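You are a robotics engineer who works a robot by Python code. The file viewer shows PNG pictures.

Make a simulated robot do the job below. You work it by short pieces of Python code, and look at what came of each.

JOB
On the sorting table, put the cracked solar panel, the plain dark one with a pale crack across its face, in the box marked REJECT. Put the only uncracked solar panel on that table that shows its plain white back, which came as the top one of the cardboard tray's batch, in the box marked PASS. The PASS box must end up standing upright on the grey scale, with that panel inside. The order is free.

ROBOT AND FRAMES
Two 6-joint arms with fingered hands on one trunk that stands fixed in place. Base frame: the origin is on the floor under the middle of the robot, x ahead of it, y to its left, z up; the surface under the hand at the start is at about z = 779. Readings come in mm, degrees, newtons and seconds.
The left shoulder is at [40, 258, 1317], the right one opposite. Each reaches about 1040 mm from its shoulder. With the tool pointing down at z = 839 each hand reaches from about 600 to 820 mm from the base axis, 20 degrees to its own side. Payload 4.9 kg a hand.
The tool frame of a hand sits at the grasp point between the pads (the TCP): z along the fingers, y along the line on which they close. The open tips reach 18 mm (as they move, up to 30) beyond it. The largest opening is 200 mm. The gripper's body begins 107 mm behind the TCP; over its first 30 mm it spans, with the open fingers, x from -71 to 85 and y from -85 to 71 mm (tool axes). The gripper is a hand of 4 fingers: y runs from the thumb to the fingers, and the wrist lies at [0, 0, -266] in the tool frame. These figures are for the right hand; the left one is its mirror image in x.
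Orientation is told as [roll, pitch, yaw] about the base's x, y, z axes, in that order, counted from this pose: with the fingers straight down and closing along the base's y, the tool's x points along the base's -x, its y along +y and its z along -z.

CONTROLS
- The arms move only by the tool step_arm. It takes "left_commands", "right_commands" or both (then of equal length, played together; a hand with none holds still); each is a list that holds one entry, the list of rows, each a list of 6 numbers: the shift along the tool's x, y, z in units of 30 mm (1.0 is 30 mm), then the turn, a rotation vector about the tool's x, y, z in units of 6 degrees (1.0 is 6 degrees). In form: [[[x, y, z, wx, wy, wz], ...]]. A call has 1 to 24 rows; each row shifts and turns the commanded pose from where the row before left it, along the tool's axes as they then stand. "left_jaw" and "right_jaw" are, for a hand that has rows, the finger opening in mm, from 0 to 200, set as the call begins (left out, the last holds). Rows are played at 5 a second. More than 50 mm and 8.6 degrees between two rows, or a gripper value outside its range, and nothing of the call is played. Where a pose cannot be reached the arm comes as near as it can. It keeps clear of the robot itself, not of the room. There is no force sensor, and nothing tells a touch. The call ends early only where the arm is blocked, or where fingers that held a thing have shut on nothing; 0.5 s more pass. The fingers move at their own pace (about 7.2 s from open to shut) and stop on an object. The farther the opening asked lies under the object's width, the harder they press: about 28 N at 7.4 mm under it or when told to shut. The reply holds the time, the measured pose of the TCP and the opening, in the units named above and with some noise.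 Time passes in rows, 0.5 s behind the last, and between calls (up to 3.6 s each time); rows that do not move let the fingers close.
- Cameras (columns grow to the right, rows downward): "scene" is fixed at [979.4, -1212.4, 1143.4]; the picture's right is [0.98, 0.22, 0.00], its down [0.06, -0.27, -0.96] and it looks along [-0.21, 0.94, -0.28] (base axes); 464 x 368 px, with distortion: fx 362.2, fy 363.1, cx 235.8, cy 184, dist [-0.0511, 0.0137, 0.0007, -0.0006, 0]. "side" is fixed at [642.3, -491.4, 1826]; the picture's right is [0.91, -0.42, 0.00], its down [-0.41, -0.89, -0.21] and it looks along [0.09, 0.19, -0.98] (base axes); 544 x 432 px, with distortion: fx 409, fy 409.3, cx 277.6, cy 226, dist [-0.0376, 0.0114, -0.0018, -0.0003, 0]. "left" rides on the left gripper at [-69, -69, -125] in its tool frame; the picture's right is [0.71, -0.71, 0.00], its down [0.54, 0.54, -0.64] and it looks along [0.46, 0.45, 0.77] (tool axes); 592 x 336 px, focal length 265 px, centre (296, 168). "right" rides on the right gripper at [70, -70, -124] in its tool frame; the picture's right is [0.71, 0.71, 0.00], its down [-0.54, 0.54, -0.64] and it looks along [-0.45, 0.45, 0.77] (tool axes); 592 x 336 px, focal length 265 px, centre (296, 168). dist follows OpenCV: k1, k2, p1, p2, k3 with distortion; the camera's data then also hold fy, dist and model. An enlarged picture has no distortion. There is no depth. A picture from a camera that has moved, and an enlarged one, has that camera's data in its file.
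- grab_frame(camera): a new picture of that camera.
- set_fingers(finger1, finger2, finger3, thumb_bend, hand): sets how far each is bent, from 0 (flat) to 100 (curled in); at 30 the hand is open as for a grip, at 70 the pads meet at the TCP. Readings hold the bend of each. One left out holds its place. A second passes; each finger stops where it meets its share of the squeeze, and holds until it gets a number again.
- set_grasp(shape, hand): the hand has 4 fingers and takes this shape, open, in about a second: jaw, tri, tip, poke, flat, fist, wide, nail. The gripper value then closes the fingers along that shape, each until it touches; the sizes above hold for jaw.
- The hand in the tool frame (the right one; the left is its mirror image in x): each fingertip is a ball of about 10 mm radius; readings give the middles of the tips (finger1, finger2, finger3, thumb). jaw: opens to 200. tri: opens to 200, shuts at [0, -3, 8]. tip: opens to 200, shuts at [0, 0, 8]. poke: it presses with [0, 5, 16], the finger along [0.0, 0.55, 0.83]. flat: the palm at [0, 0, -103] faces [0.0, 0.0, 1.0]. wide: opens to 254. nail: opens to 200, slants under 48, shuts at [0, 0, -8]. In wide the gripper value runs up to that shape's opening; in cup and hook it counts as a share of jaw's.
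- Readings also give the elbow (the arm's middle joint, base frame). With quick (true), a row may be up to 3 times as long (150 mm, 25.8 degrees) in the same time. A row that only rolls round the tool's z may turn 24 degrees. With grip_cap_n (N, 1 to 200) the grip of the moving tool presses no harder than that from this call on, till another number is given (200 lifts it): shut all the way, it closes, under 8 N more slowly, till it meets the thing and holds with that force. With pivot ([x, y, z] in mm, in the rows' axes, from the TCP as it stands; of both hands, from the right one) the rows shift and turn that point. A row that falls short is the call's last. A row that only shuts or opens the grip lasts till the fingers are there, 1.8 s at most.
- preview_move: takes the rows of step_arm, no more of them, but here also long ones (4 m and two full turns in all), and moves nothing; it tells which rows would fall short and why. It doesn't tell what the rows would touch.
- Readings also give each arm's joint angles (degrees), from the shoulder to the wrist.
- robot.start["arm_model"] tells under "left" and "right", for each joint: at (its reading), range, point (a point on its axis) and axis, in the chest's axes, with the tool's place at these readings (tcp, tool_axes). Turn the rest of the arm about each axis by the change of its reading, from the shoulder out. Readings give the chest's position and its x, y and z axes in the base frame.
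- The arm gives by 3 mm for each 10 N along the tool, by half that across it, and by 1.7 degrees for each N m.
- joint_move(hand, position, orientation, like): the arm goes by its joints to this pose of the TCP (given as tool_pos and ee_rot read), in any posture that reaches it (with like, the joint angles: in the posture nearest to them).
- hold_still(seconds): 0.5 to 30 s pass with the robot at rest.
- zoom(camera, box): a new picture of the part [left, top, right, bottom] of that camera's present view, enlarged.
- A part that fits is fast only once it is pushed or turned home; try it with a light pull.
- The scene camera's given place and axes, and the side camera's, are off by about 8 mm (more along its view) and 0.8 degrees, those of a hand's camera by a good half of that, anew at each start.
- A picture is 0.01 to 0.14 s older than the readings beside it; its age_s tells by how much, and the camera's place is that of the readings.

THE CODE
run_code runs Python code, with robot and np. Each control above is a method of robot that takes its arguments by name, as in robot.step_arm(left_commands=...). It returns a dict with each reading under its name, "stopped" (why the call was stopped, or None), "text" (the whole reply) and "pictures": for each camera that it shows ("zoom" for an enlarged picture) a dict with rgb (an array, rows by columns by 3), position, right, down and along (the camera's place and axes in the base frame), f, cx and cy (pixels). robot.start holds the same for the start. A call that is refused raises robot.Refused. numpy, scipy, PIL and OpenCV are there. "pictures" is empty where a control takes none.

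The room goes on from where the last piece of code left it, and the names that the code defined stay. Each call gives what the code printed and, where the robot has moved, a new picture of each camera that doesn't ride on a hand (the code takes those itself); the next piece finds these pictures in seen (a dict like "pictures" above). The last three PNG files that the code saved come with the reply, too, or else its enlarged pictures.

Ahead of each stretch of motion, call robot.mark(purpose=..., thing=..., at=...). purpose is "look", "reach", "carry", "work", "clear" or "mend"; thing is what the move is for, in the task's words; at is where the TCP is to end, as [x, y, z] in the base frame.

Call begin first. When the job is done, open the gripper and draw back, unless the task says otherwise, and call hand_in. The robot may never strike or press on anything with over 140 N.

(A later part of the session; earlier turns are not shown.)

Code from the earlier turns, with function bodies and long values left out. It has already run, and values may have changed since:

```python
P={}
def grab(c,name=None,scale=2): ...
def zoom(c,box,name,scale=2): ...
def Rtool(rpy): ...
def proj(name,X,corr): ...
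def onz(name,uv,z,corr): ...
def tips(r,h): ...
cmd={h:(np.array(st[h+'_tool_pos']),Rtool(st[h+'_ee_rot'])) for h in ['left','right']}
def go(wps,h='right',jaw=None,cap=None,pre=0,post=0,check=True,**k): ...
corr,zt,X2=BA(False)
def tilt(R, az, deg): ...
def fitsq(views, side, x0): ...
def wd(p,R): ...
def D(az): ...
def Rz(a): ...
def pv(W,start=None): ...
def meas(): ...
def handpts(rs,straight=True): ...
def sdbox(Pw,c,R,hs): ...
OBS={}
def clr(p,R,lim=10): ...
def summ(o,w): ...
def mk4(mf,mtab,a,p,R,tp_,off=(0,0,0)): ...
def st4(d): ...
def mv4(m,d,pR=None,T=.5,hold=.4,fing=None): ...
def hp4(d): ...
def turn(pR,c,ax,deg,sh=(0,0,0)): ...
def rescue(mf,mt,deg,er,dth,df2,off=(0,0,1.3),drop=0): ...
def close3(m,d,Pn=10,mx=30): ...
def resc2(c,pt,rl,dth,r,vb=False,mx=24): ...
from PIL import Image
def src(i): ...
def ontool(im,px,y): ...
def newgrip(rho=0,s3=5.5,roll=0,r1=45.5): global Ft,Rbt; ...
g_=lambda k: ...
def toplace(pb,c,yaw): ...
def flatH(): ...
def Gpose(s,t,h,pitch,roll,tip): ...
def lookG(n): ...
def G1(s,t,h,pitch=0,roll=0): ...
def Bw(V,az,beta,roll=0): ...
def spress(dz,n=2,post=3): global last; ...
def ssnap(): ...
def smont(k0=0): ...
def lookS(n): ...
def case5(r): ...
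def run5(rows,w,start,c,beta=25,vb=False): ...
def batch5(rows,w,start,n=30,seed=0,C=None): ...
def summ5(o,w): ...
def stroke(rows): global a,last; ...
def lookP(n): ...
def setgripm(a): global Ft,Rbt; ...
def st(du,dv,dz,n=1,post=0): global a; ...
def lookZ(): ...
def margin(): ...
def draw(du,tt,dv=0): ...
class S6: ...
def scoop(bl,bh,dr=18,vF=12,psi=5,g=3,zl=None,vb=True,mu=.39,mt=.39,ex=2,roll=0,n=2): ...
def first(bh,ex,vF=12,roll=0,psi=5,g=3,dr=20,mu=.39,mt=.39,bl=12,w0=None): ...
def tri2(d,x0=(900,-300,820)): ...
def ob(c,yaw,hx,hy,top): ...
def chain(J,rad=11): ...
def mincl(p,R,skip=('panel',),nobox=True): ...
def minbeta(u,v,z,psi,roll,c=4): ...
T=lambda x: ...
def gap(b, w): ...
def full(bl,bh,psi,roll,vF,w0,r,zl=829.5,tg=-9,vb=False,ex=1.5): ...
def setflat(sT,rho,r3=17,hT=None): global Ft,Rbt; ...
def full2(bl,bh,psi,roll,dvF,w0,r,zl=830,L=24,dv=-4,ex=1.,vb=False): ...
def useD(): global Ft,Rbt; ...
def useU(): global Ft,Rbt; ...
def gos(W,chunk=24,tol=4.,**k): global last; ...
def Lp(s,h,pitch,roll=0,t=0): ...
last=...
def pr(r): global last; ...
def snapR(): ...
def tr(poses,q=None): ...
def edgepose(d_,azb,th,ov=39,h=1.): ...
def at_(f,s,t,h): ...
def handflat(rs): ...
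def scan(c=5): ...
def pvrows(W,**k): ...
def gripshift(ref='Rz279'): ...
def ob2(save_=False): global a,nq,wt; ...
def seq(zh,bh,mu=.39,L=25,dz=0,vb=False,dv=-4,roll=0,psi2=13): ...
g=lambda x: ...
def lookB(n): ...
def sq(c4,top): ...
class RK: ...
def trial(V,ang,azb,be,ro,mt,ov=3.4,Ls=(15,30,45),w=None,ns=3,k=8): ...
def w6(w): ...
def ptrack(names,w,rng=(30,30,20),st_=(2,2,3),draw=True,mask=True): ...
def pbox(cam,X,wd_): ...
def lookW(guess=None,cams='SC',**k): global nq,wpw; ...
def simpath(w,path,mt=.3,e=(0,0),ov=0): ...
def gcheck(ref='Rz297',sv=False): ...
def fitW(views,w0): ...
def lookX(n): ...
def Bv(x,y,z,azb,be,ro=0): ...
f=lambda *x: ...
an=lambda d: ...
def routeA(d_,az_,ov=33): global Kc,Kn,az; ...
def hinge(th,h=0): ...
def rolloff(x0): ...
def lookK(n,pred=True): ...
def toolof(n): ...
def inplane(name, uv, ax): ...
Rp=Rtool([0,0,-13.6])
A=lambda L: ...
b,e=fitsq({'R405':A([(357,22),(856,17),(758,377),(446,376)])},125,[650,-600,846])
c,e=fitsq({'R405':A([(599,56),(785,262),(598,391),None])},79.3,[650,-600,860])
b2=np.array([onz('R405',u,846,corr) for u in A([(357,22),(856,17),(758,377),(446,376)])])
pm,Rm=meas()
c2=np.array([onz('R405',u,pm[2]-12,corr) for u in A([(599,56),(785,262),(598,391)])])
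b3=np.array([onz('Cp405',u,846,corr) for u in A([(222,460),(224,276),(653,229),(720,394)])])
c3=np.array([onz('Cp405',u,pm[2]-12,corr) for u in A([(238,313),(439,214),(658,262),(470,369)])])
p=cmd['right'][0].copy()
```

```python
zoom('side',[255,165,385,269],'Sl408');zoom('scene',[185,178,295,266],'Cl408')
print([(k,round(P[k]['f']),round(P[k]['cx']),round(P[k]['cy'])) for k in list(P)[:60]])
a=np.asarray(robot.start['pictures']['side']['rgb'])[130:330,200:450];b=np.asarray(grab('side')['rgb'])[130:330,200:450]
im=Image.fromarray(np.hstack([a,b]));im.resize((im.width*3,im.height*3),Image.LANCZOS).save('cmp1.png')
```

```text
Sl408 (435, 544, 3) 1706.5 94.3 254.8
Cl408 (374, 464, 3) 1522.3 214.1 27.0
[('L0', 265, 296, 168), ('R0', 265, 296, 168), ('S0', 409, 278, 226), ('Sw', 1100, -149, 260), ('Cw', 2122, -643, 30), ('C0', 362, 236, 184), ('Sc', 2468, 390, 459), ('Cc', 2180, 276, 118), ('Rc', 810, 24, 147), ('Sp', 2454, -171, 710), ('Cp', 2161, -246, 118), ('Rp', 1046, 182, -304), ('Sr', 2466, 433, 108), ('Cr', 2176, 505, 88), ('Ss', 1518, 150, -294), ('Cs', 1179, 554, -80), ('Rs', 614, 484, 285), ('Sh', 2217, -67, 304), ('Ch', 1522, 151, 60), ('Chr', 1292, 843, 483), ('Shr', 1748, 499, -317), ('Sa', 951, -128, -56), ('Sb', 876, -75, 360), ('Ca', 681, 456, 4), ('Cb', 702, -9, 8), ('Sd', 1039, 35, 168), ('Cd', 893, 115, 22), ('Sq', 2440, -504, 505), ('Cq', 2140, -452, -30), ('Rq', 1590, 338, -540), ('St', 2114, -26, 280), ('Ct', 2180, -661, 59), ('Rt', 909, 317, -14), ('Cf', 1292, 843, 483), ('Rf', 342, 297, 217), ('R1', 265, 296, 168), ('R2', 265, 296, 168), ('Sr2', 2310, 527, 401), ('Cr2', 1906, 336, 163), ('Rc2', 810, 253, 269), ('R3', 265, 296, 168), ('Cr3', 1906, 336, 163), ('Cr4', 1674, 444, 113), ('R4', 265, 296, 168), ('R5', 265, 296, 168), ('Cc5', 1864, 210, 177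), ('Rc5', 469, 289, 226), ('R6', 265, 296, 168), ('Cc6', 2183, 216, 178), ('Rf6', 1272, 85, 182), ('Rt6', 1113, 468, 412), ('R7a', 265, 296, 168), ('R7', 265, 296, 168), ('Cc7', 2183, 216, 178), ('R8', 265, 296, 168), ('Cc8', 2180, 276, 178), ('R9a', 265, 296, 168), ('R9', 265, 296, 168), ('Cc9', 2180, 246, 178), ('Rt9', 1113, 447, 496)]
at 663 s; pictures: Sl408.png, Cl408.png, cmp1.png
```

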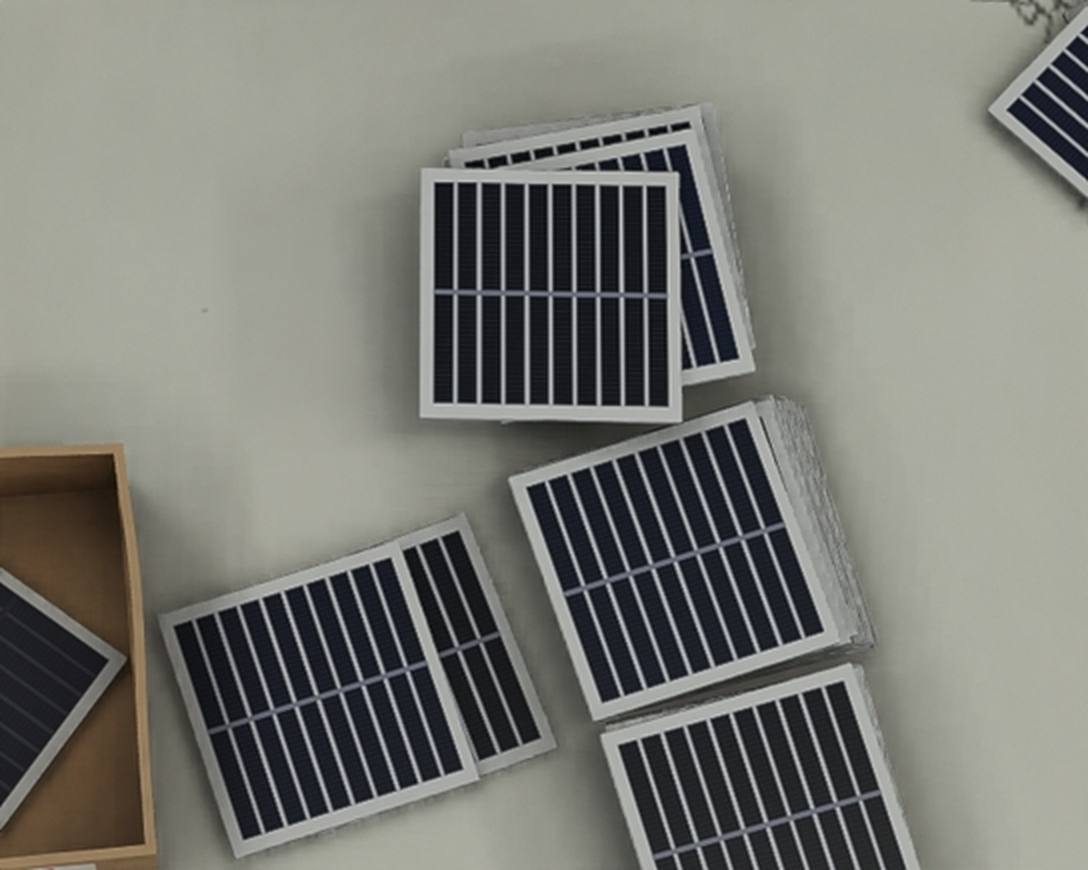

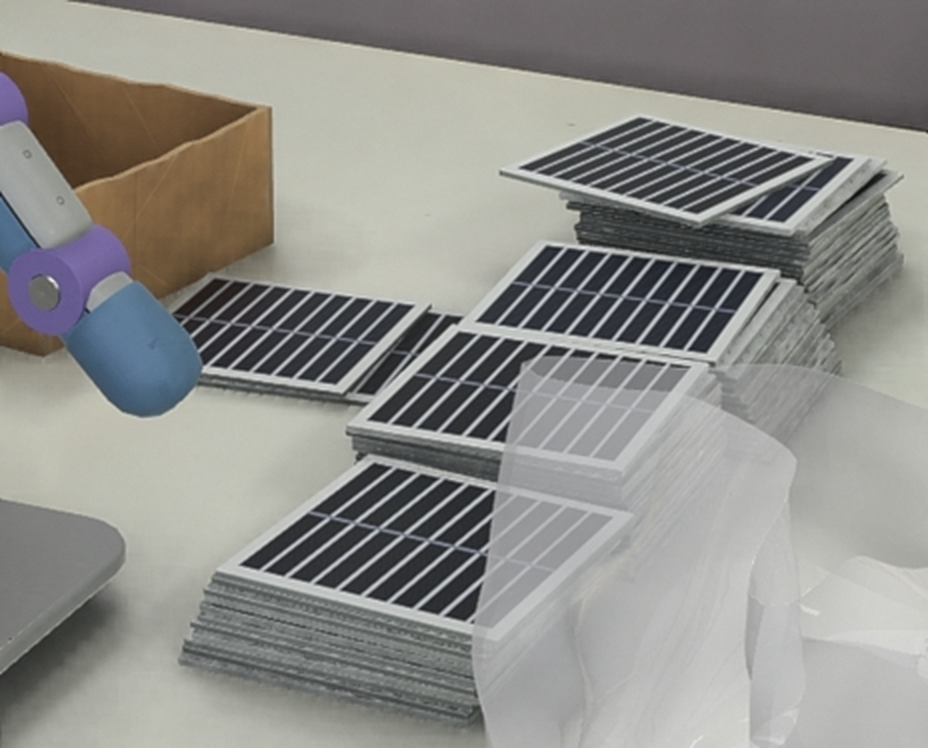

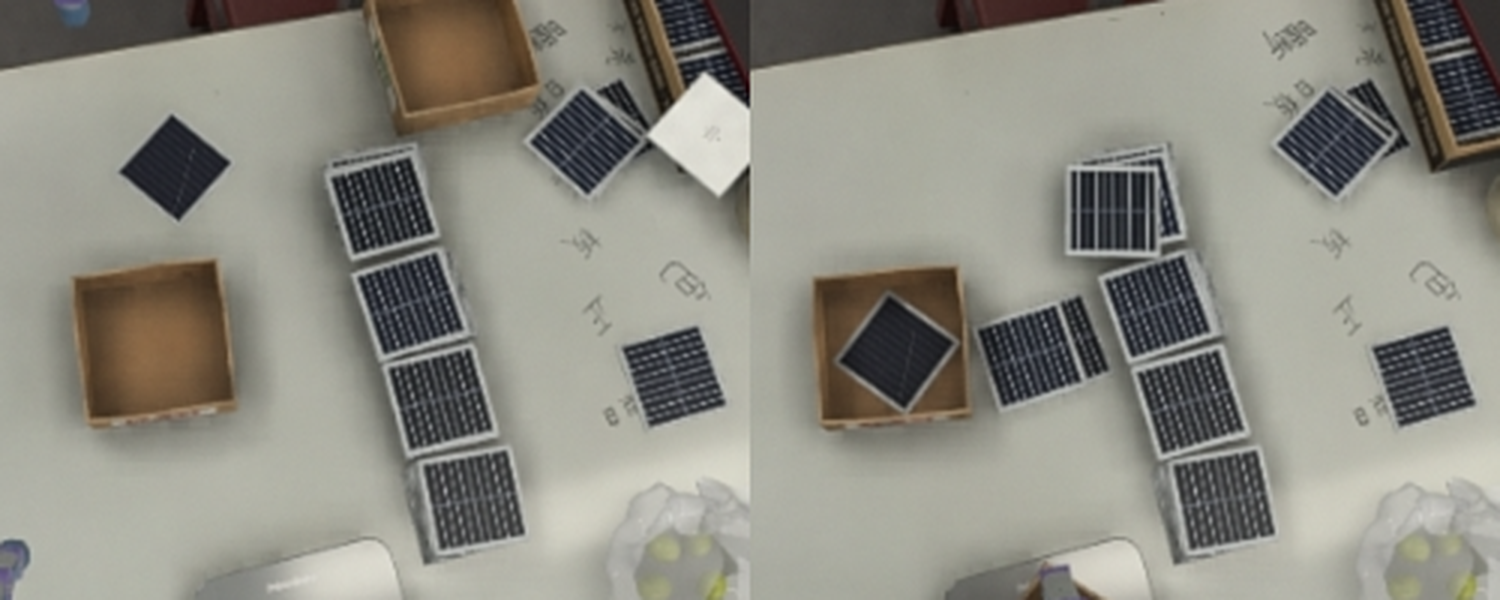

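```python
def sqp(name,uv,z):
    c=np.array([onz(name,np.array(u,float),z,corr) for u in uv]);d=c[1]-c[0]+c[2]-c[3]
    return c,c.mean(0),round(float(np.degrees(np.arctan2(d[1],d[0]))),1)
up=sqp('Sl408',[(158,617),(397,540),(479,779),(236,857)],782.8);print(up)
print([onz('Sl408',np.array(u,float),780.6,corr) for u in [(463,513),(556,746)]])
s2_=sqp('Sl408',[(508,477),(753,401),(840,643),(595,719)],808.5);print(s2_)
s1_=sqp('Sl408',[(421,168),(678,172),(682,422),(420,418)],823);print(s1_)
print('s3',[onz('Sl408',np.array(u,float),810,corr) for u in [(600,734),(855,665)]],'rej',[onz('Sl408',np.array(u,float),828,corr) for u in [(122,444),(155,853)]])
print([tri2({'Sl408':np.array(u,float),'Cl408':np.array(v,float)}) for u,v in [((420,418),(501,170)),((682,422),(700,220)),((421,168),(641,113)),((508,477),(537,241)),((753,401),(781,269)),((840,643),(716,358)),((595,719),(458,324)),((397,540),(431,305))]])
def Hnail(hold=False,r=49):
    f1=[(117,0,7),(110,0,-16),(94,0,-54),(52,0,-118)] if hold else [(145,0,-11),(129,0,-29),(100,0,-60),(52,0,-118)]
    f2=[(0,41.2,2),(0,54,-14),(0,72,-52),(0,52,-118)] if hold else [(0,r,8),(0,r+9,-12),(0,r+22,-50),(0,52,-118)]
    th=[(0,-41.2,2),(0,-54.4,-13),(0,-83,-49),(0,-52,-118)] if hold else [(0,-r,8),(0,-r-10,-11),(0,-r*.5-60,-49),(0,-52,-118)]
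    G={'f1':chain(f1,10.5),'f2':chain(f2,10.5),'f3':chain([(-a,b,c) for a,b,c in f1],10.5),'f4':chain(th,10.5)};h=handpts([44]*4,False);G['palm']=h['palm'];G['cam']=h['cam'];return G
H=Hnail()
OBS.pop('panel',None);OBS['pass']=(np.array([655.,-593,821]),Rz(31.4),np.array([64,64,25.]))
Rd=tilt(Rtool([0,0,-8]),-8,30);F1=np.array([143.,0.2,-10.4])
def f1pose(xy,z,R=Rd): return (np.array([xy[0],xy[1],z])-R@F1,R)
a0=up[1][:2]+8*D(75)[:2]
W4=[(np.array([760,-470,900.]),tilt(Rtool([0,0,-11]),-11,14)),f1pose(a0+[-4,-10],845,tilt(Rtool([0,0,-8]),-8,28)),f1pose(a0,802)]
t,poses=pvrows(W4,v=28,w=4);print(t)
for p,R in poses: print(p,p+R@F1,round(wd(p,R)),clr(p,R,15))
W5=[f1pose(a0,787),f1pose(a0+45*D(62)[:2],786),f1pose(a0+45*D(62)[:2]+[3,70],785.5),f1pose([744,-128],785.5)]
t,poses5=pvrows(W5,start=poses[-1],v=14);print(pv(W4+W5));Q,e=tr(poses+poses5);print(Q[::3],np.abs(np.diff(Q,axis=0)).max(0))
print([clr(p,R,12) for p,R in poses5])
```

```text
(array([[ 705.8, -300.3,  782.8],
       [ 784.3, -309.7,  782.8],
       [ 774.5, -388.7,  782.8],
       [ 696. , -378.8,  782.8]]), array([ 740.2, -344.4,  782.8]), -7.0)
[array([ 807.3, -310.3,  780.6]), array([ 801. , -389.3,  780.6])]
(array([[ 820.3, -310.7,  808.5],
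       [ 899.6, -321.1,  808.5],
       [ 889.1, -400.1,  808.5],
       [ 811.1, -389.5,  808.5]]), array([ 855. , -355.3,  808.5]), -7.6)
(array([[ 836.6, -213.5,  823. ],
       [ 908.1, -248.4,  823. ],
       [ 873.3, -320.2,  823. ],
       [ 801.6, -285.2,  823. ]]), array([ 854.9, -266.8,  823. ]), -26.0)
s3 [array([ 810.2, -394.4,  810. ]), array([ 889.7, -408.2,  810. ])] rej [array([ 715.5, -255.3,  828. ]), array([ 672.4, -372.3,  828. ])]
[(array([ 802.1, -284.9,  821.7]), 1.1), (array([ 873.6, -320. ,  822.5]), 0.3), (array([ 837.4, -212.9,  821.5]), 1.7), (array([ 820.1, -310.6,  807.7]), 1.2), (array([ 899.7, -321.1,  808.6]), 0.4), (array([ 889.4, -400. ,  809.2]), 1.5), (array([ 810.9, -389.6,  808.7]), 0.5), (array([ 784.4, -309.6,  781.8]), 0.1)]
every row is in reach
[ 660.1 -589.7  881.3] [ 520.9 -556.2  889.4] 720 {}
[ 672.9 -574.3  883.7] [ 533.4 -541.6  887.6] 716 {}
[ 690.1 -553.8  886.9] [ 550.2 -522.   885.2] 712 {}
[ 707.2 -533.2  890.1] [ 567.3 -502.5  882.8] 709 {}
[ 724.4 -512.7  893.3] [ 584.7 -483.1  880.4] 706 {}
[ 741.5 -492.2  896.5] [ 602.2 -463.7  878. ] 705 {}
[ 759.  -471.9  899.3] [ 620.3 -444.7  875.1] 705 {}
[ 777.8 -452.7  900.5] [ 640.  -427.   870.3] 707 {}
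[ 797.1 -434.   901. ] [ 660.6 -409.7  864.8] 711 {}
[ 816.5 -415.2  901.5] [ 681.4 -392.5  859.3] 716 {}
[ 835.8 -396.4  902.1] [ 702.4 -375.3  853.8] 721 {}
[ 854.6 -378.   901.9] [ 723.3 -358.4  847.9] 727 {}
[ 866.9 -363.8  892.1] [ 737.5 -345.3  833.3] 733 {}
[ 869.4 -357.6  874.8] [ 741.1 -339.4  813.5] 736 {}
[ 870.  -354.8  864.5] [ 742.2 -336.6  802. ] 737 {'tab/f1': 12.7, 'loose/f1': 7.0}
every row is in reach
[[  43.5   31.1    0.    52.9   65.2 -123.   -52.4]
 [  43.5   25.8    0.    57.1   58.9 -117.9  -52. ]
 [  44.7   19.3    0.    58.4   49.5 -110.1  -53.7]
 [  47.4   13.     0.    54.4   38.   -97.4  -58.6]
 [  50.3    7.6    0.    47.2   27.   -82.1  -63.4]
 [  49.     6.5    0.    44.3   23.4  -74.9  -65.4]
 [  52.3    4.4    0.    37.1   19.4  -70.   -65.5]
 [  55.2    1.3    0.    32.1   15.1  -67.4  -63.3]
 [  55.8   -1.9    0.    30.7   11.6  -67.   -60.2]
 [  54.1   -5.     0.    33.7    8.9  -68.9  -56.8]
 [  52.3   -8.3    0.    36.5    6.1  -70.7  -53.5]
 [  51.5  -10.6    0.    37.5    3.9  -71.5  -51.3]] [1.7 2.2 0.  3.  3.9 5.3 1.7]
[{'tab/f1': 8.0, 'loose/f1': 2.3}, {'tab/f1': 1.1, 'loose/f1': -4.6}, {'tab/f1': -2.4, 's1t/f2': 9.1, 'loose/f1': -8.0}, {'tab/f1': -2.9, 's1t/f2': 8.5, 'loose/f1': -8.6, 's1m/f2': 11.5}, {'tab/f1': -3.2, 's1t/f2': 8.2, 'loose/f1': -8.9, 's1m/f2': 11.2}, {'tab/f1': -3.4, 's1t/f2': 8.0, 'loose/f1': -5.0, 's1m/f2': 11.0}, {'tab/f1': -3.5, 's1t/f2': 7.9, 'loose/f1': 8.1, 's1m/f2': 10.9}, {'tab/f1': -3.6, 's1t/f2': 11.8, 's1m/f2': 10.9}, {'tab/f1': -3.7, 's1t/f4': 11.9, 's1m/f4': 10.9}, {'tab/f1': -3.8, 's1t/f4': 9.1, 's1m/f4': 10.6}, {'tab/f1': -3.8, 's1t/f4': 7.6, 's1m/f4': 10.6}, {'tab/f1': -3.8, 's1t/f4': 7.6, 's1m/f4': 10.6}, {'tab/f1': -3.8, 's1t/f4': 7.6, 's1m/f4': 10.6}, {'tab/f1': -3.8, 's1t/f4': 7.6, 's1m/f4':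 10.6}, {'tab/f1': -3.8, 's1t/f4': 7.6, 's1m/f4': 10.6}, {'tab/f1': -3.8, 's1t/f4': 9.1, 's1m/f4': 10.8}, {'tab/f1': -3.8}, {'tab/f1': -3.8}, {'tab/f1': -3.8}]
at 663 s; pictures: scene, side
```

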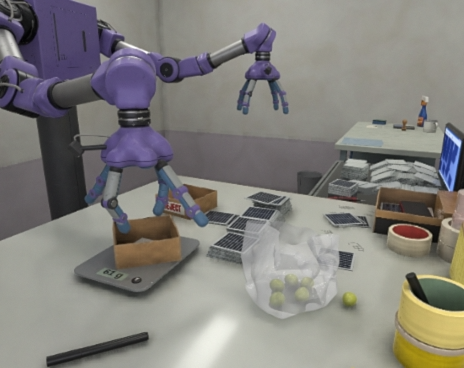

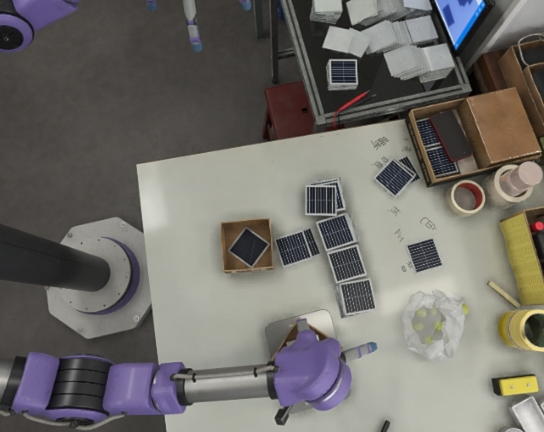

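```python
Rd=tilt(Rtool([0,0,-8]),-8,34)
def f1pose(xy,z,R=None):
    R=Rd if R is None else R
    return (np.array([xy[0],xy[1],z])-R@F1,R)
W4=[(np.array([760,-470,902.]),tilt(Rtool([0,0,-11]),-11,15)),f1pose(a0+[-4,-10],845,tilt(Rtool([0,0,-8]),-8,32)),f1pose(a0,802)]
t,poses=pvrows(W4,v=28,w=4);print(t,[clr(p,R,12) for p,R in poses])
robot.mark(purpose='mend',thing='solar panel swept off its stack: slide it out to where it can be gripped',at=f1pose([744,-128],785.5)[0].round().tolist())
go(W4,v=28,w=4)
grab('right','R409a');print(tips(last,'right')[0])
go([f1pose(a0,787.5),f1pose(a0+45*D(62)[:2],787)],v=9,rnd=.02)
print(tips(last,'right')[0]);zoom('scene',[165,165,275,253],'Cl409');grab('right','R409')
```

```text
every row is in reach [{}, {}, {}, {}, {}, {}, {}, {}, {}, {}, {}, {}, {}, {}, {'loose/f1': 6.9}]
t 666.8 stop None pos [866.6, -353.3, 873.7] rot [0.0, -34.3, -8.1] gap 77.4 bend [0.0, 54.0, 0.0, 55.0]
  q [43.8, 6.8, 0.0, 53.9, 23.4, -75.1, -64.6] tips [[142.8, 0.2, -10.4], [0.2, 49.0, 8.0], [-142.9, 0.6, -11.2], [0.3, -49.5, 9.5]]
  cmd [ 865.4 -354.2  873.3] [  0. -34.  -8.]
   ["right joints allow a turn about the tool's z of: [230.0, -100.0]"]
[ 744.  -335.7  801.8]
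t 669.1 stop None pos [884.8, -313.3, 860.3] rot [-0.1, -33.3, -7.8] gap 77.4 bend [0.0, 54.0, 0.0, 55.0]
  q [49.1, 3.0, 0.0, 43.3, 17.5, -69.8, -64.2] tips [[145.5, 0.9, -13.4], [0.2, 49.0, 8.0], [-142.9, 0.6, -11.2], [0.3, -49.5, 9.5]]
  cmd [ 886.5 -314.4  858.3] [  0. -34.  -8.]
   ["right joints allow a turn about the tool's z of: [230.0, -100.0]"]
[ 757.2 -294.9  791.6]
Cl409 (374, 464, 3) 1524.6 298.7 81.5
at 669 s; pictures: scene, side, R409a.png, Cl409.png, R409.png
```

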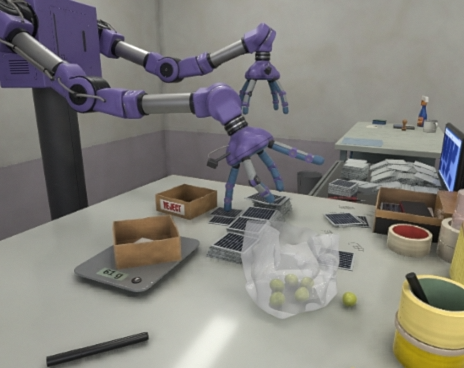

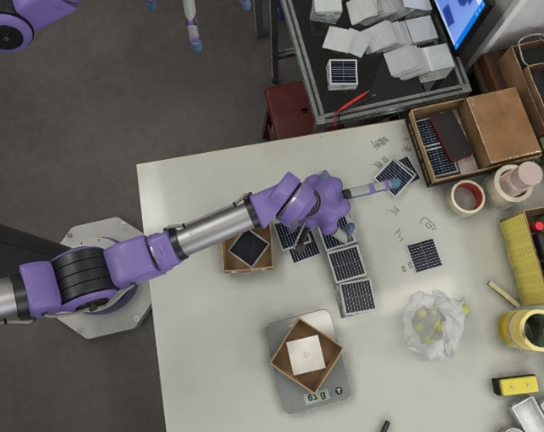

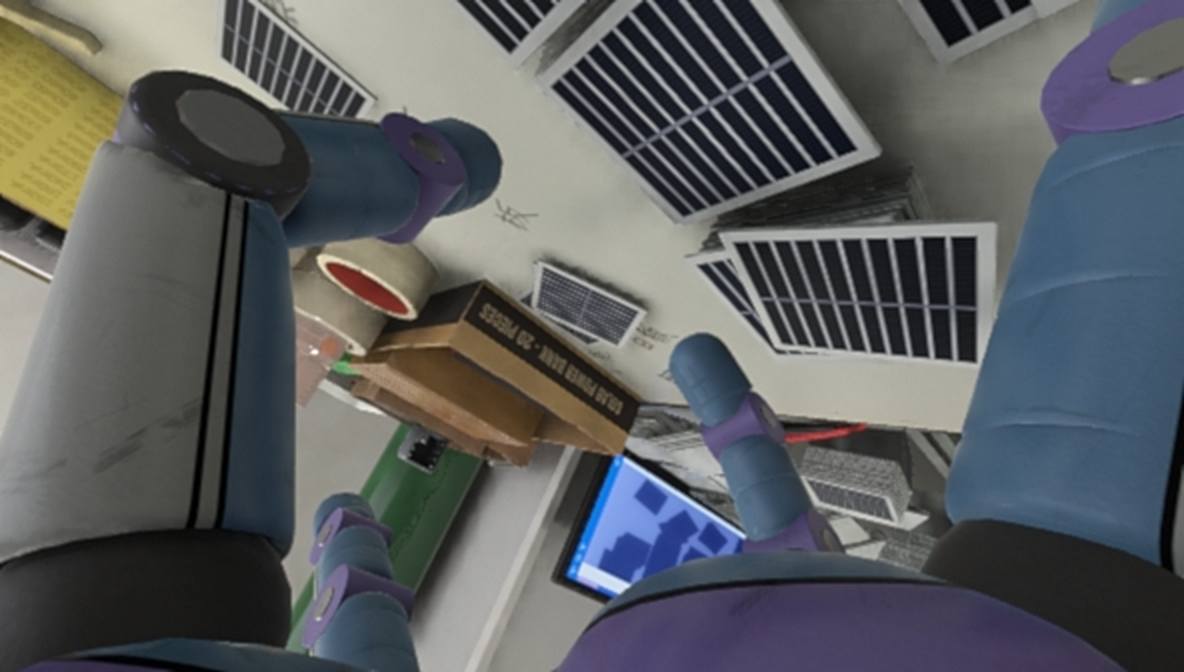

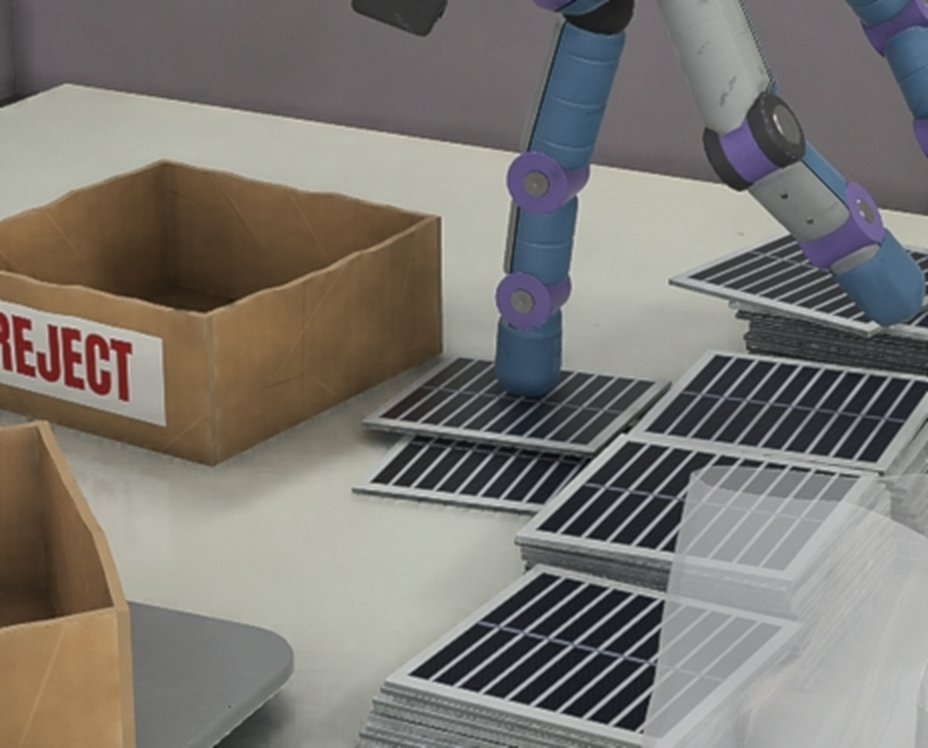

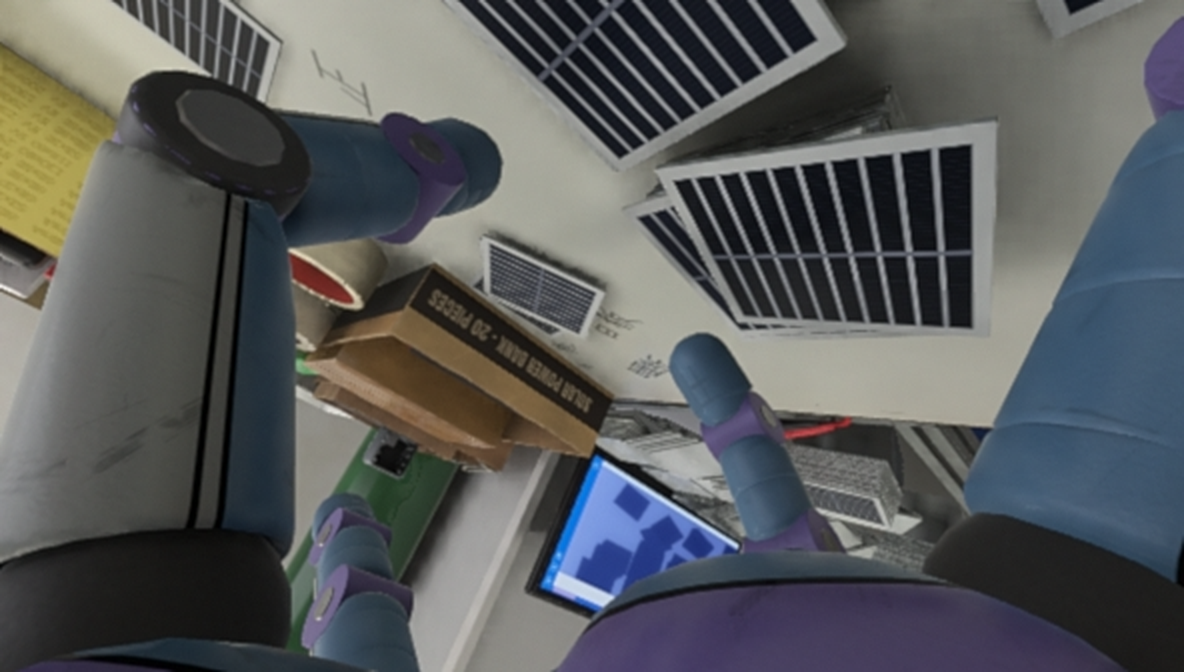

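```python
go([f1pose([772,-240],786.5),f1pose([768,-195],786.5),f1pose([748,-125],786.5)],v=20)
print(tips(last,'right')[0]);zoom('scene',[195,155,282,225],'Cl410');zoom('side',[205,135,315,223],'Sl410')
```

```text
t 671.8 stop None pos [871.8, -142.8, 859.1] rot [-0.1, -33.8, -8.0] gap 77.4 bend [0.0, 54.0, 0.0, 55.0]
  q [47.3, -11.6, 0.0, 44.9, 1.6, -71.2, -51.8] tips [[148.0, 0.6, -15.6], [0.2, 49.0, 8.0], [-142.9, 0.6, -11.2], [0.3, -49.5, 9.5]]
  cmd [ 871.1 -142.5  857.8] [  0. -34.  -8.]
   ["right joints allow a turn about the tool's z of: [220.0, -120.0]"]
[ 741.5 -123.9  789.7]
Cl410 (374, 464, 3) 1928.0 217.5 155.0
Sl410 (435, 544, 3) 2020.2 359.1 449.8
at 672 s; pictures: scene, side, Cl410.png, Sl410.png
```

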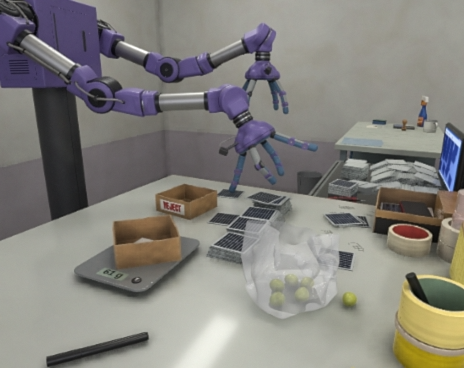

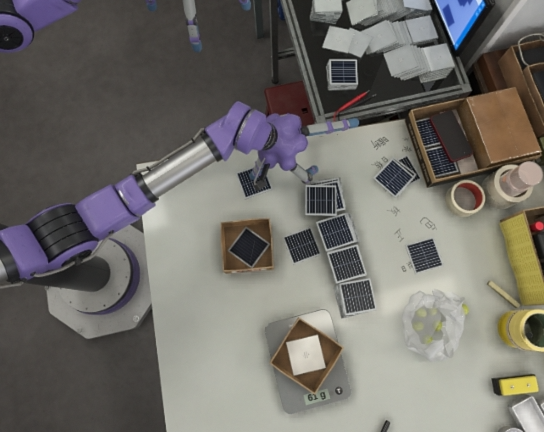

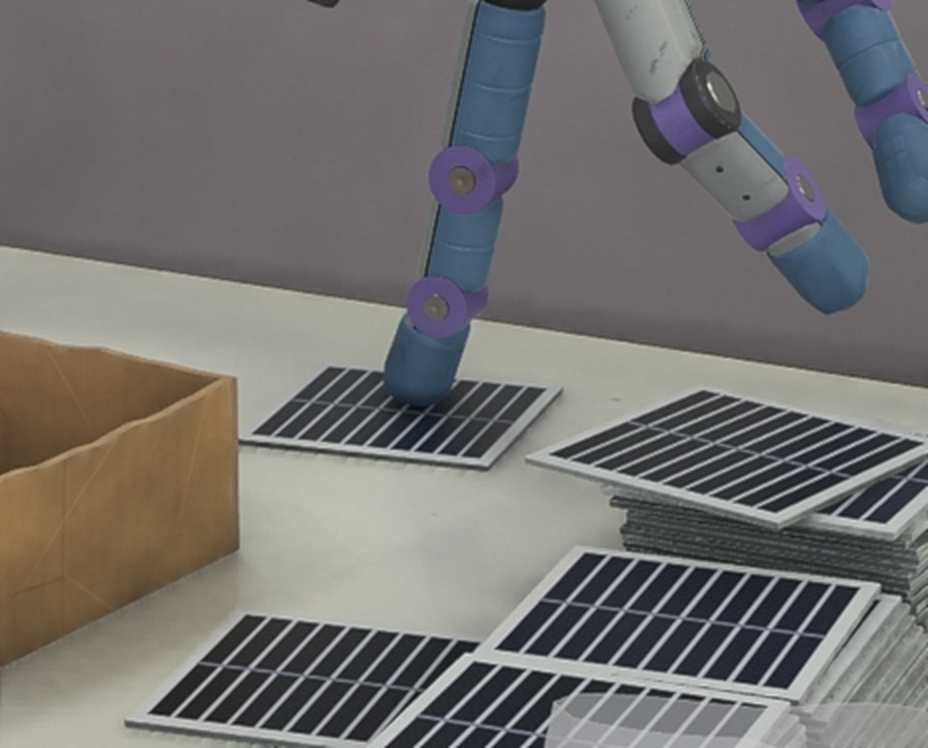

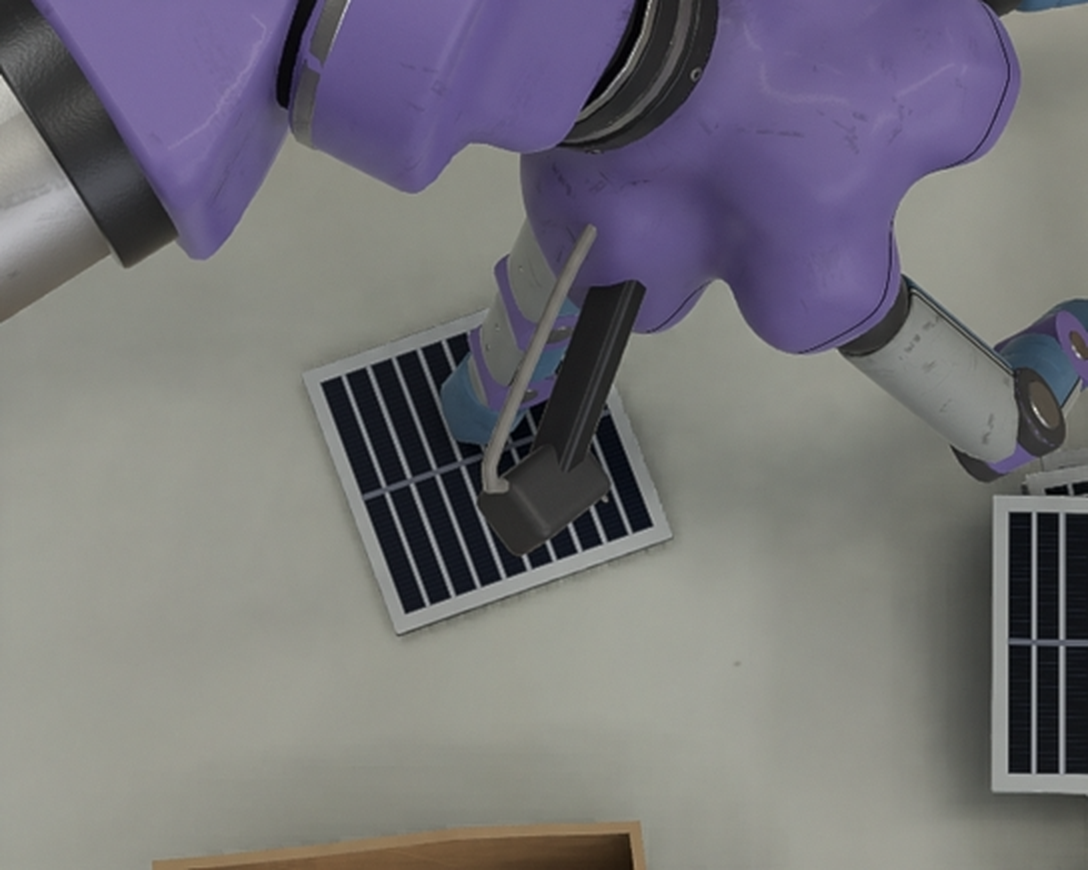

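```python
pa=sqp('Cl410',[(323,365),(564,387),(487,465),(239,438)],780.6);print(pa)
c=np.array([onz('Sl410',u,780.6,corr) for u in A([(303,372),(673,536),(398,634)])]);print(c,(c[0]+c[1])/2,np.degrees(np.arctan2(*(c[1]-c[2])[1::-1])),np.degrees(np.arctan2(*(c[0]-c[2])[1::-1])))
OBS['s1t']=ob([854.9,-266.8],-26,39.7,39.7,822.5);OBS['s1t']=(np.array([854.9,-266.8,821.2]),Rz(-26),np.array([39.7,39.7,1.3]))
OBS['s2']=ob([855,-355.3],-7.6,39.7,39.7,808.7);OBS['loose']=ob([765,-346.5],-4.6,39.7,39.7,780.6)
PB=np.array([[x,y,14.3] for x in np.linspace(-39.65,39.65,41) for y in np.linspace(-39.65,39.65,9)])
def place(cx,cy,yaw,th,off=0,gap=.7):
    R=tilt(Rtool([0,0,yaw]),yaw,th);B=(PB-[off,0,0])@R.T;p=np.array([cx,cy,840.])-R@[-off,0,14.3]
    for _ in range(6): p[2]-=min(sdbox(p+B,*OBS[k]).min() for k in ('s2','s3'))-gap
    return p,R,round(float(sdbox(p+B,*OBS['s1t']).min()),1)
for cx,off,th in [(838,0,14),(838,6,12.5),(838,10,11.5),(842,8,13),(846,8,14)]:
  for yaw in (-5,0):
    p,R,d=place(cx,-360,yaw,th,off);H=Hnail(True);a=clr(p,R,9);H=Hnail();b=clr(p,R,9);print(cx,off,th,yaw,p,round(wd(p,R),1),d,'\n   hold',a,'\n   open',b)
```

```text
(array([[ 698.1,  -93.7,  780.6],
       [ 776.7,  -98.5,  780.6],
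       [ 768.9, -176.7,  780.6],
       [ 691.6, -169.5,  780.6]]), array([ 733.8, -134.6,  780.6]), -4.4)
[[ 688.5  -89.5  780.6]
 [ 760.9 -175.5  780.6]
 [ 681.7 -169.   780.6]] [ 724.7 -132.5  780.6] -4.636452424973118 85.14958828389916
838 0 14 -5 [ 834.6 -359.7  830.8] 771.3 4.1 
   hold {'s3/f4': 8.4, 'tab/f1': 6.9, 's1t/f2': 4.7, 'loose/f1': 4.7} 
   open {'s1/f2': 6.6, 's2/f2': 4.0, 's3/f4': 2.5, 'rej/f1': -3.8, 's1t/f2': -4.3, 's1m/f2': 0.5}
838 0 14 0 [ 834.5 -360.   831.8] 771.6 3.9 
   hold {'tab/f1': 7.8, 's1t/f2': 6.7, 'loose/f1': 5.6} 
   open {'s1/f2': 7.9, 's2/f2': 4.9, 's3/f4': 3.5, 'rej/f1': 0.0, 's1t/f2': -2.3, 's1m/f2': 1.7}
838 6 12.5 -5 [ 829.1 -359.2  828.9] 772.6 3.5 
   hold {'s2/f2': 7.8, 's3/f4': 6.5, 'tab/f1': 7.9, 's1t/f2': 5.3, 'loose/f1': 7.6} 
   open {'s1/f2': 6.6, 's2/f2': 2.1, 's3/f4': 0.6, 'rej/f1': -9.7, 's1t/f2': -3.0, 's1m/f2': 0.5}
838 6 12.5 0 [ 829.  -360.   829.8] 772.9 2.4 
   hold {'s2/f2': 8.6, 's3/f4': 7.3, 'tab/f1': 8.8, 's1t/f2': 7.7, 'loose/f1': 8.2} 
   open {'s1/f2': 8.3, 's2/f2': 2.8, 's3/f4': 1.5, 'rej/f1': -5.7, 's1t/f2': -0.5, 's1m/f2': 2.2}
838 10 11.5 -5 [ 825.4 -358.9  827.9] 773.5 3.4 
   hold {'s2/f2': 6.7, 's2/f4': 8.9, 's3/f4': 5.4, 'tab/f1': 8.8, 's1t/f2': 5.8, 's1m/f2': 8.8} 
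   open {'s1/f2': 6.7, 's2/f2': 1.0, 's3/f4': -0.5, 'rej/f1': -13.6, 's1t/f2': -2.2, 's1m/f2': 0.6}
838 10 11.5 0 [ 825.3 -360.   828.6] 773.7 1.3 
   hold {'s2/f2': 7.5, 's3/f4': 6.2, 's1t/f2': 8.4} 
   open {'s1/f2': 8.8, 's2/f2': 1.6, 's3/f4': 0.3, 'rej/f1': -9.5, 's1t/f2': 0.7, 's1m/f2': 2.6}
842 8 13 -5 [ 831.  -359.   829.5] 772.3 3.3 
   hold {'s2/f2': 8.4, 's3/f4': 7.1, 'tab/f1': 7.5, 's1t/f2': 4.8, 'loose/f1': 6.4, 's1m/f2': 8.9} 
   open {'s1/f2': 6.3, 's2/f2': 2.8, 's3/f4': 1.2, 'rej/f1': -7.7, 's1t/f2': -3.9, 's1m/f2': 0.1}
842 8 13 0 [ 831.  -360.   830.4] 772.5 2.8 
   hold {'s3/f4': 8.0, 'tab/f1': 8.4, 's1t/f2': 7.3, 'loose/f1': 7.1} 
   open {'s1/f2': 8.1, 's2/f2': 3.5, 's3/f4': 2.1, 'rej/f1': -3.7, 's1t/f2': -1.2, 's1m/f2': 2.0}
846 8 14 -5 [ 834.8 -359.   830.8] 771.5 3.4 
   hold {'s3/f4': 8.4, 'tab/f1': 6.8, 's1t/f2': 4.1, 'loose/f1': 4.7} 
   open {'s1/f2': 6.0, 's2/f2': 4.1, 's3/f4': 2.5, 'rej/f1': -3.8, 's1t/f2': -4.9, 's1m/f2': -0.2}
846 8 14 0 [ 834.8 -360.   831.8] 771.8 3.8 
   hold {'tab/f1': 7.8, 's1t/f2': 6.6, 'loose/f1': 5.6} 
   open {'s1/f2': 7.8, 's2/f2': 4.9, 's3/f4': 3.5, 'rej/f1': 0.3, 's1t/f2': -2.4, 's1m/f2': 1.6}
at 672 s; pictures: none, as the robot has not moved
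```

```python
for n in ('Sl410','Cl410'): print(n,proj(n,tips(last,'right')[0],corr),proj(n,[715.5,-255.3,828],corr),proj(n,[802.1,-284.9,821.7],corr),P[n].get('age_s'))
zoom('scene',[205,170,265,218],'Cl411');zoom('side',[220,155,290,211],'Sl411')
```

```text
Sl410 [528.3 390.5] [639.5 821.9] [993.  790.5] 0.026
Cl410 [435.8 375.3] [236.6 377.7] [525.7 457.4] 0.051
Cl411 (374, 464, 3) 2799.4 237.8 109.8
Sl411 (435, 544, 3) 3174.9 447.5 551.3
at 672 s; pictures: Cl411.png, Sl411.png
```

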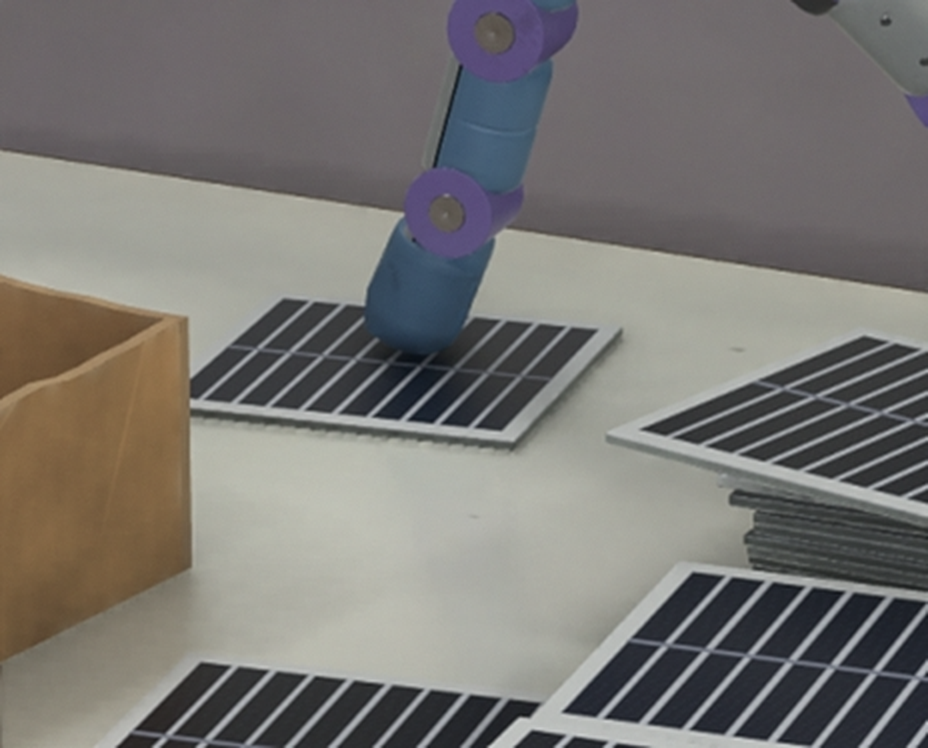

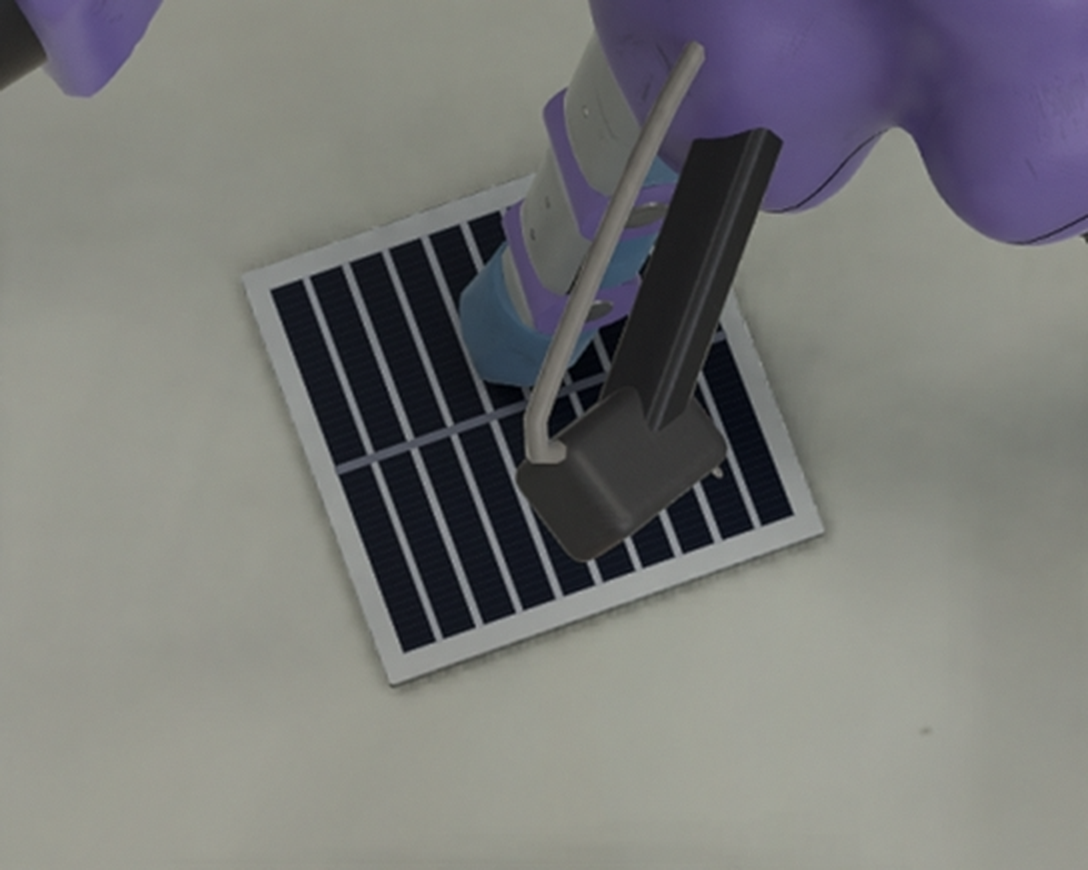

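```python
c=np.array([onz('Sl411',u,780.6,corr) for u in A([(241,274),(824,531),(391,684)])]);pc=(c[0]+c[1])[:2]/2;print(pc)
Rg=Rtool([0,0,-4.6]);H=Hnail(r=55)
W6=[f1pose([742,-125],805),(np.array([790,-135,852.]),tilt(Rtool([0,0,-6]),-6,16)),(np.array([pc[0]+2,pc[1]+1,828.]),Rg),(np.array([pc[0],pc[1]+1,815.]),Rg)]
t,poses=pvrows(W6,v=22,w=4.5);print(t,[clr(p,R,12) for p,R in poses])
robot.mark(purpose='mend',thing='solar panel swept off its stack: grip it',at=[float(pc[0]),float(pc[1]),792.])
go(W6,v=22,w=4.5,jaw=90)
grab('right','R412')
```

```text
[ 724.5 -132.4]
every row is in reach [{'tab/f1': 4.2}, {}, {}, {}, {}, {}, {}, {}, {}, {}, {}, {}]
t 675.2 stop None pos [725.8, -132.8, 814.9] rot [-0.2, -0.2, -4.7] gap 89.1 bend [0.0, 52.0, 0.0, 52.0]
  q [46.9, -10.9, 0.0, 45.8, 29.9, -114.0, -40.2] tips [[145.1, -0.5, -12.1], [0.1, 55.8, 8.8], [-142.9, 0.6, -11.2], [-0.6, -55.0, 8.7]]
  cmd [ 724.5 -131.4  815. ] [ 0.   0.  -4.6]
   ["right joints allow a turn about the tool's z of: [210.0, -130.0]"]
at 675 s; pictures: scene, side, R412.png
```

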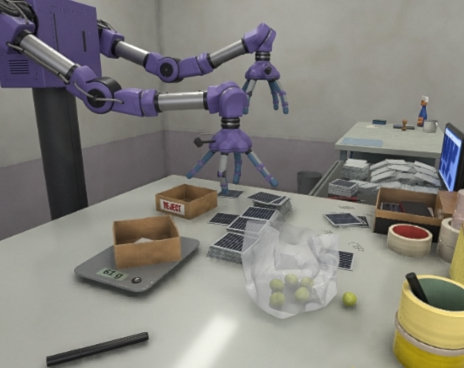

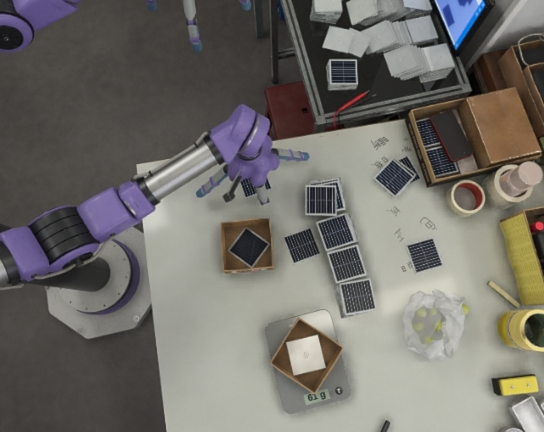

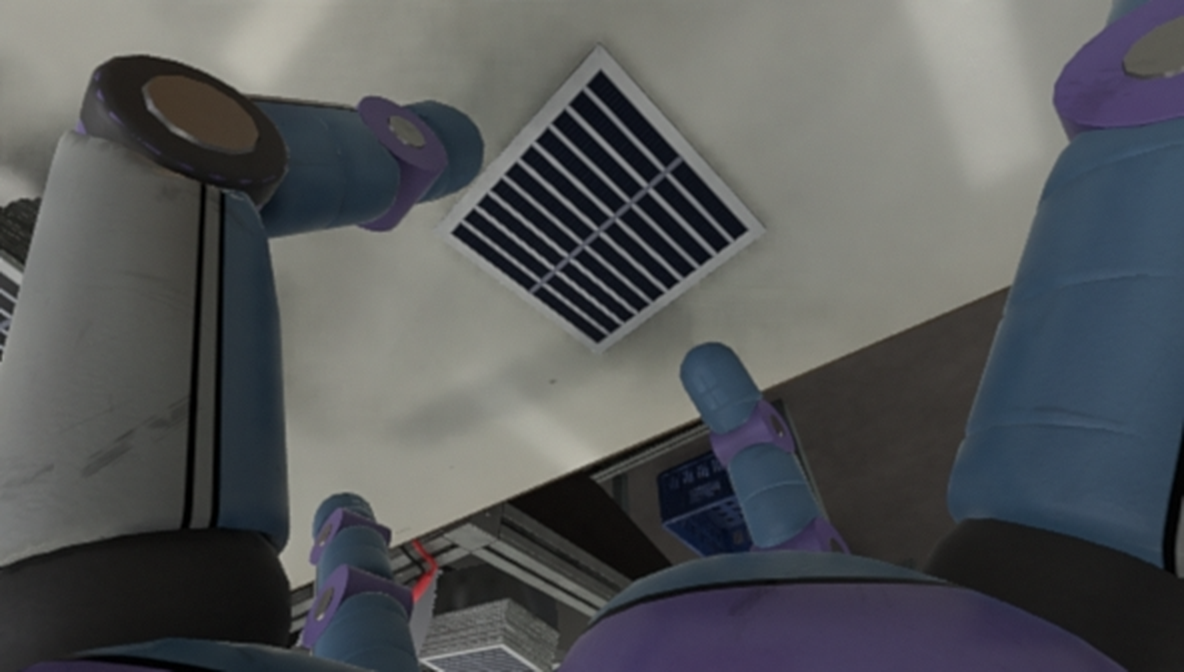

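```python
c=np.array([onz('R412',u,780.6,corr) for u in A([(599,43),(766,231),(599,353),(436,234)])]);pm,Rm=meas();print(c.mean(0),(c-pm)@Rm)
g=c.mean(0)[:2]-7*D(-4.6)[:2]+[0,.7]
go([([*g,805],Rg),([*g,793.0],Rg)],n=4)
go([([*g,791.0],Rg)],n=2,jaw=58,cap=16,post=5)
if 61.5<last['right_finger_gap']<65.5:
    robot.mark(purpose='mend',thing='solar panel swept off its stack: put it back on the stack',at=[837.,-361.,832.])
    go([([g[0]+1,g[1]-1,812],None)],n=4)
grab('right','R413');zoom('scene',[195,155,272,216],'Cl413')
```

```text
[ 723.9 -133.7  780.6] [[ 41.6 -41.1  34.3]
 [ 41.3  38.6  34. ]
 [-37.2  38.1  34.3]
 [-38.  -39.3  34.6]]
t 676.5 stop None pos [718.9, -132.4, 797.0] rot [-0.1, -0.3, -4.7] gap 90.7 bend [0.0, 52.0, 0.0, 52.0]
  q [45.3, -10.9, 0.0, 46.2, 28.7, -111.9, -41.3] tips [[145.1, -0.5, -12.1], [2.0, 55.7, 7.8], [-142.9, 0.6, -11.2], [-0.1, -55.1, 8.4]]
  cmd [ 716.9 -132.4  793. ] [ 0.   0.  -4.6]
   ["right joints allow a turn about the tool's z of: [210.0, -130.0]"]
t 678.1 stop None pos [719.7, -131.5, 793.6] rot [0.0, -0.3, -4.7] gap 63.2 bend [16.0, 59.0, 18.0, 54.0]
  q [45.2, -10.8, 0.0, 45.6, 28.3, -110.9, -41.8] tips [[128.9, 0.7, 0.2], [0.0, 41.9, 3.6], [-127.1, 0.1, 0.7], [0.4, -40.3, 1.7]]
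  cmd [ 716.9 -132.4  791. ] [ 0.   0.  -4.6]
   ["right joints allow a turn about the tool's z of: [210.0, -130.0]"]
t 679.3 stop None pos [718.4, -133.5, 810.6] rot [-0.1, -0.2, -4.7] gap 63.4 bend [20.0, 59.0, 21.0, 54.0]
  q [44.9, -11.0, 0.0, 48.6, 30.2, -115.1, -39.9] tips [[121.8, -0.2, 3.6], [0.0, 41.9, 3.6], [-122.0, -0.2, 4.5], [0.4, -40.3, 1.7]]
  cmd [ 717.9 -133.4  812. ] [ 0.   0.  -4.6]
   ["right joints allow a turn about the tool's z of: [210.0, -130.0]"]
Cl413 (374, 464, 3) 2180.4 245.9 177.9
at 679 s; pictures: scene, side, R413.png, Cl413.png
```

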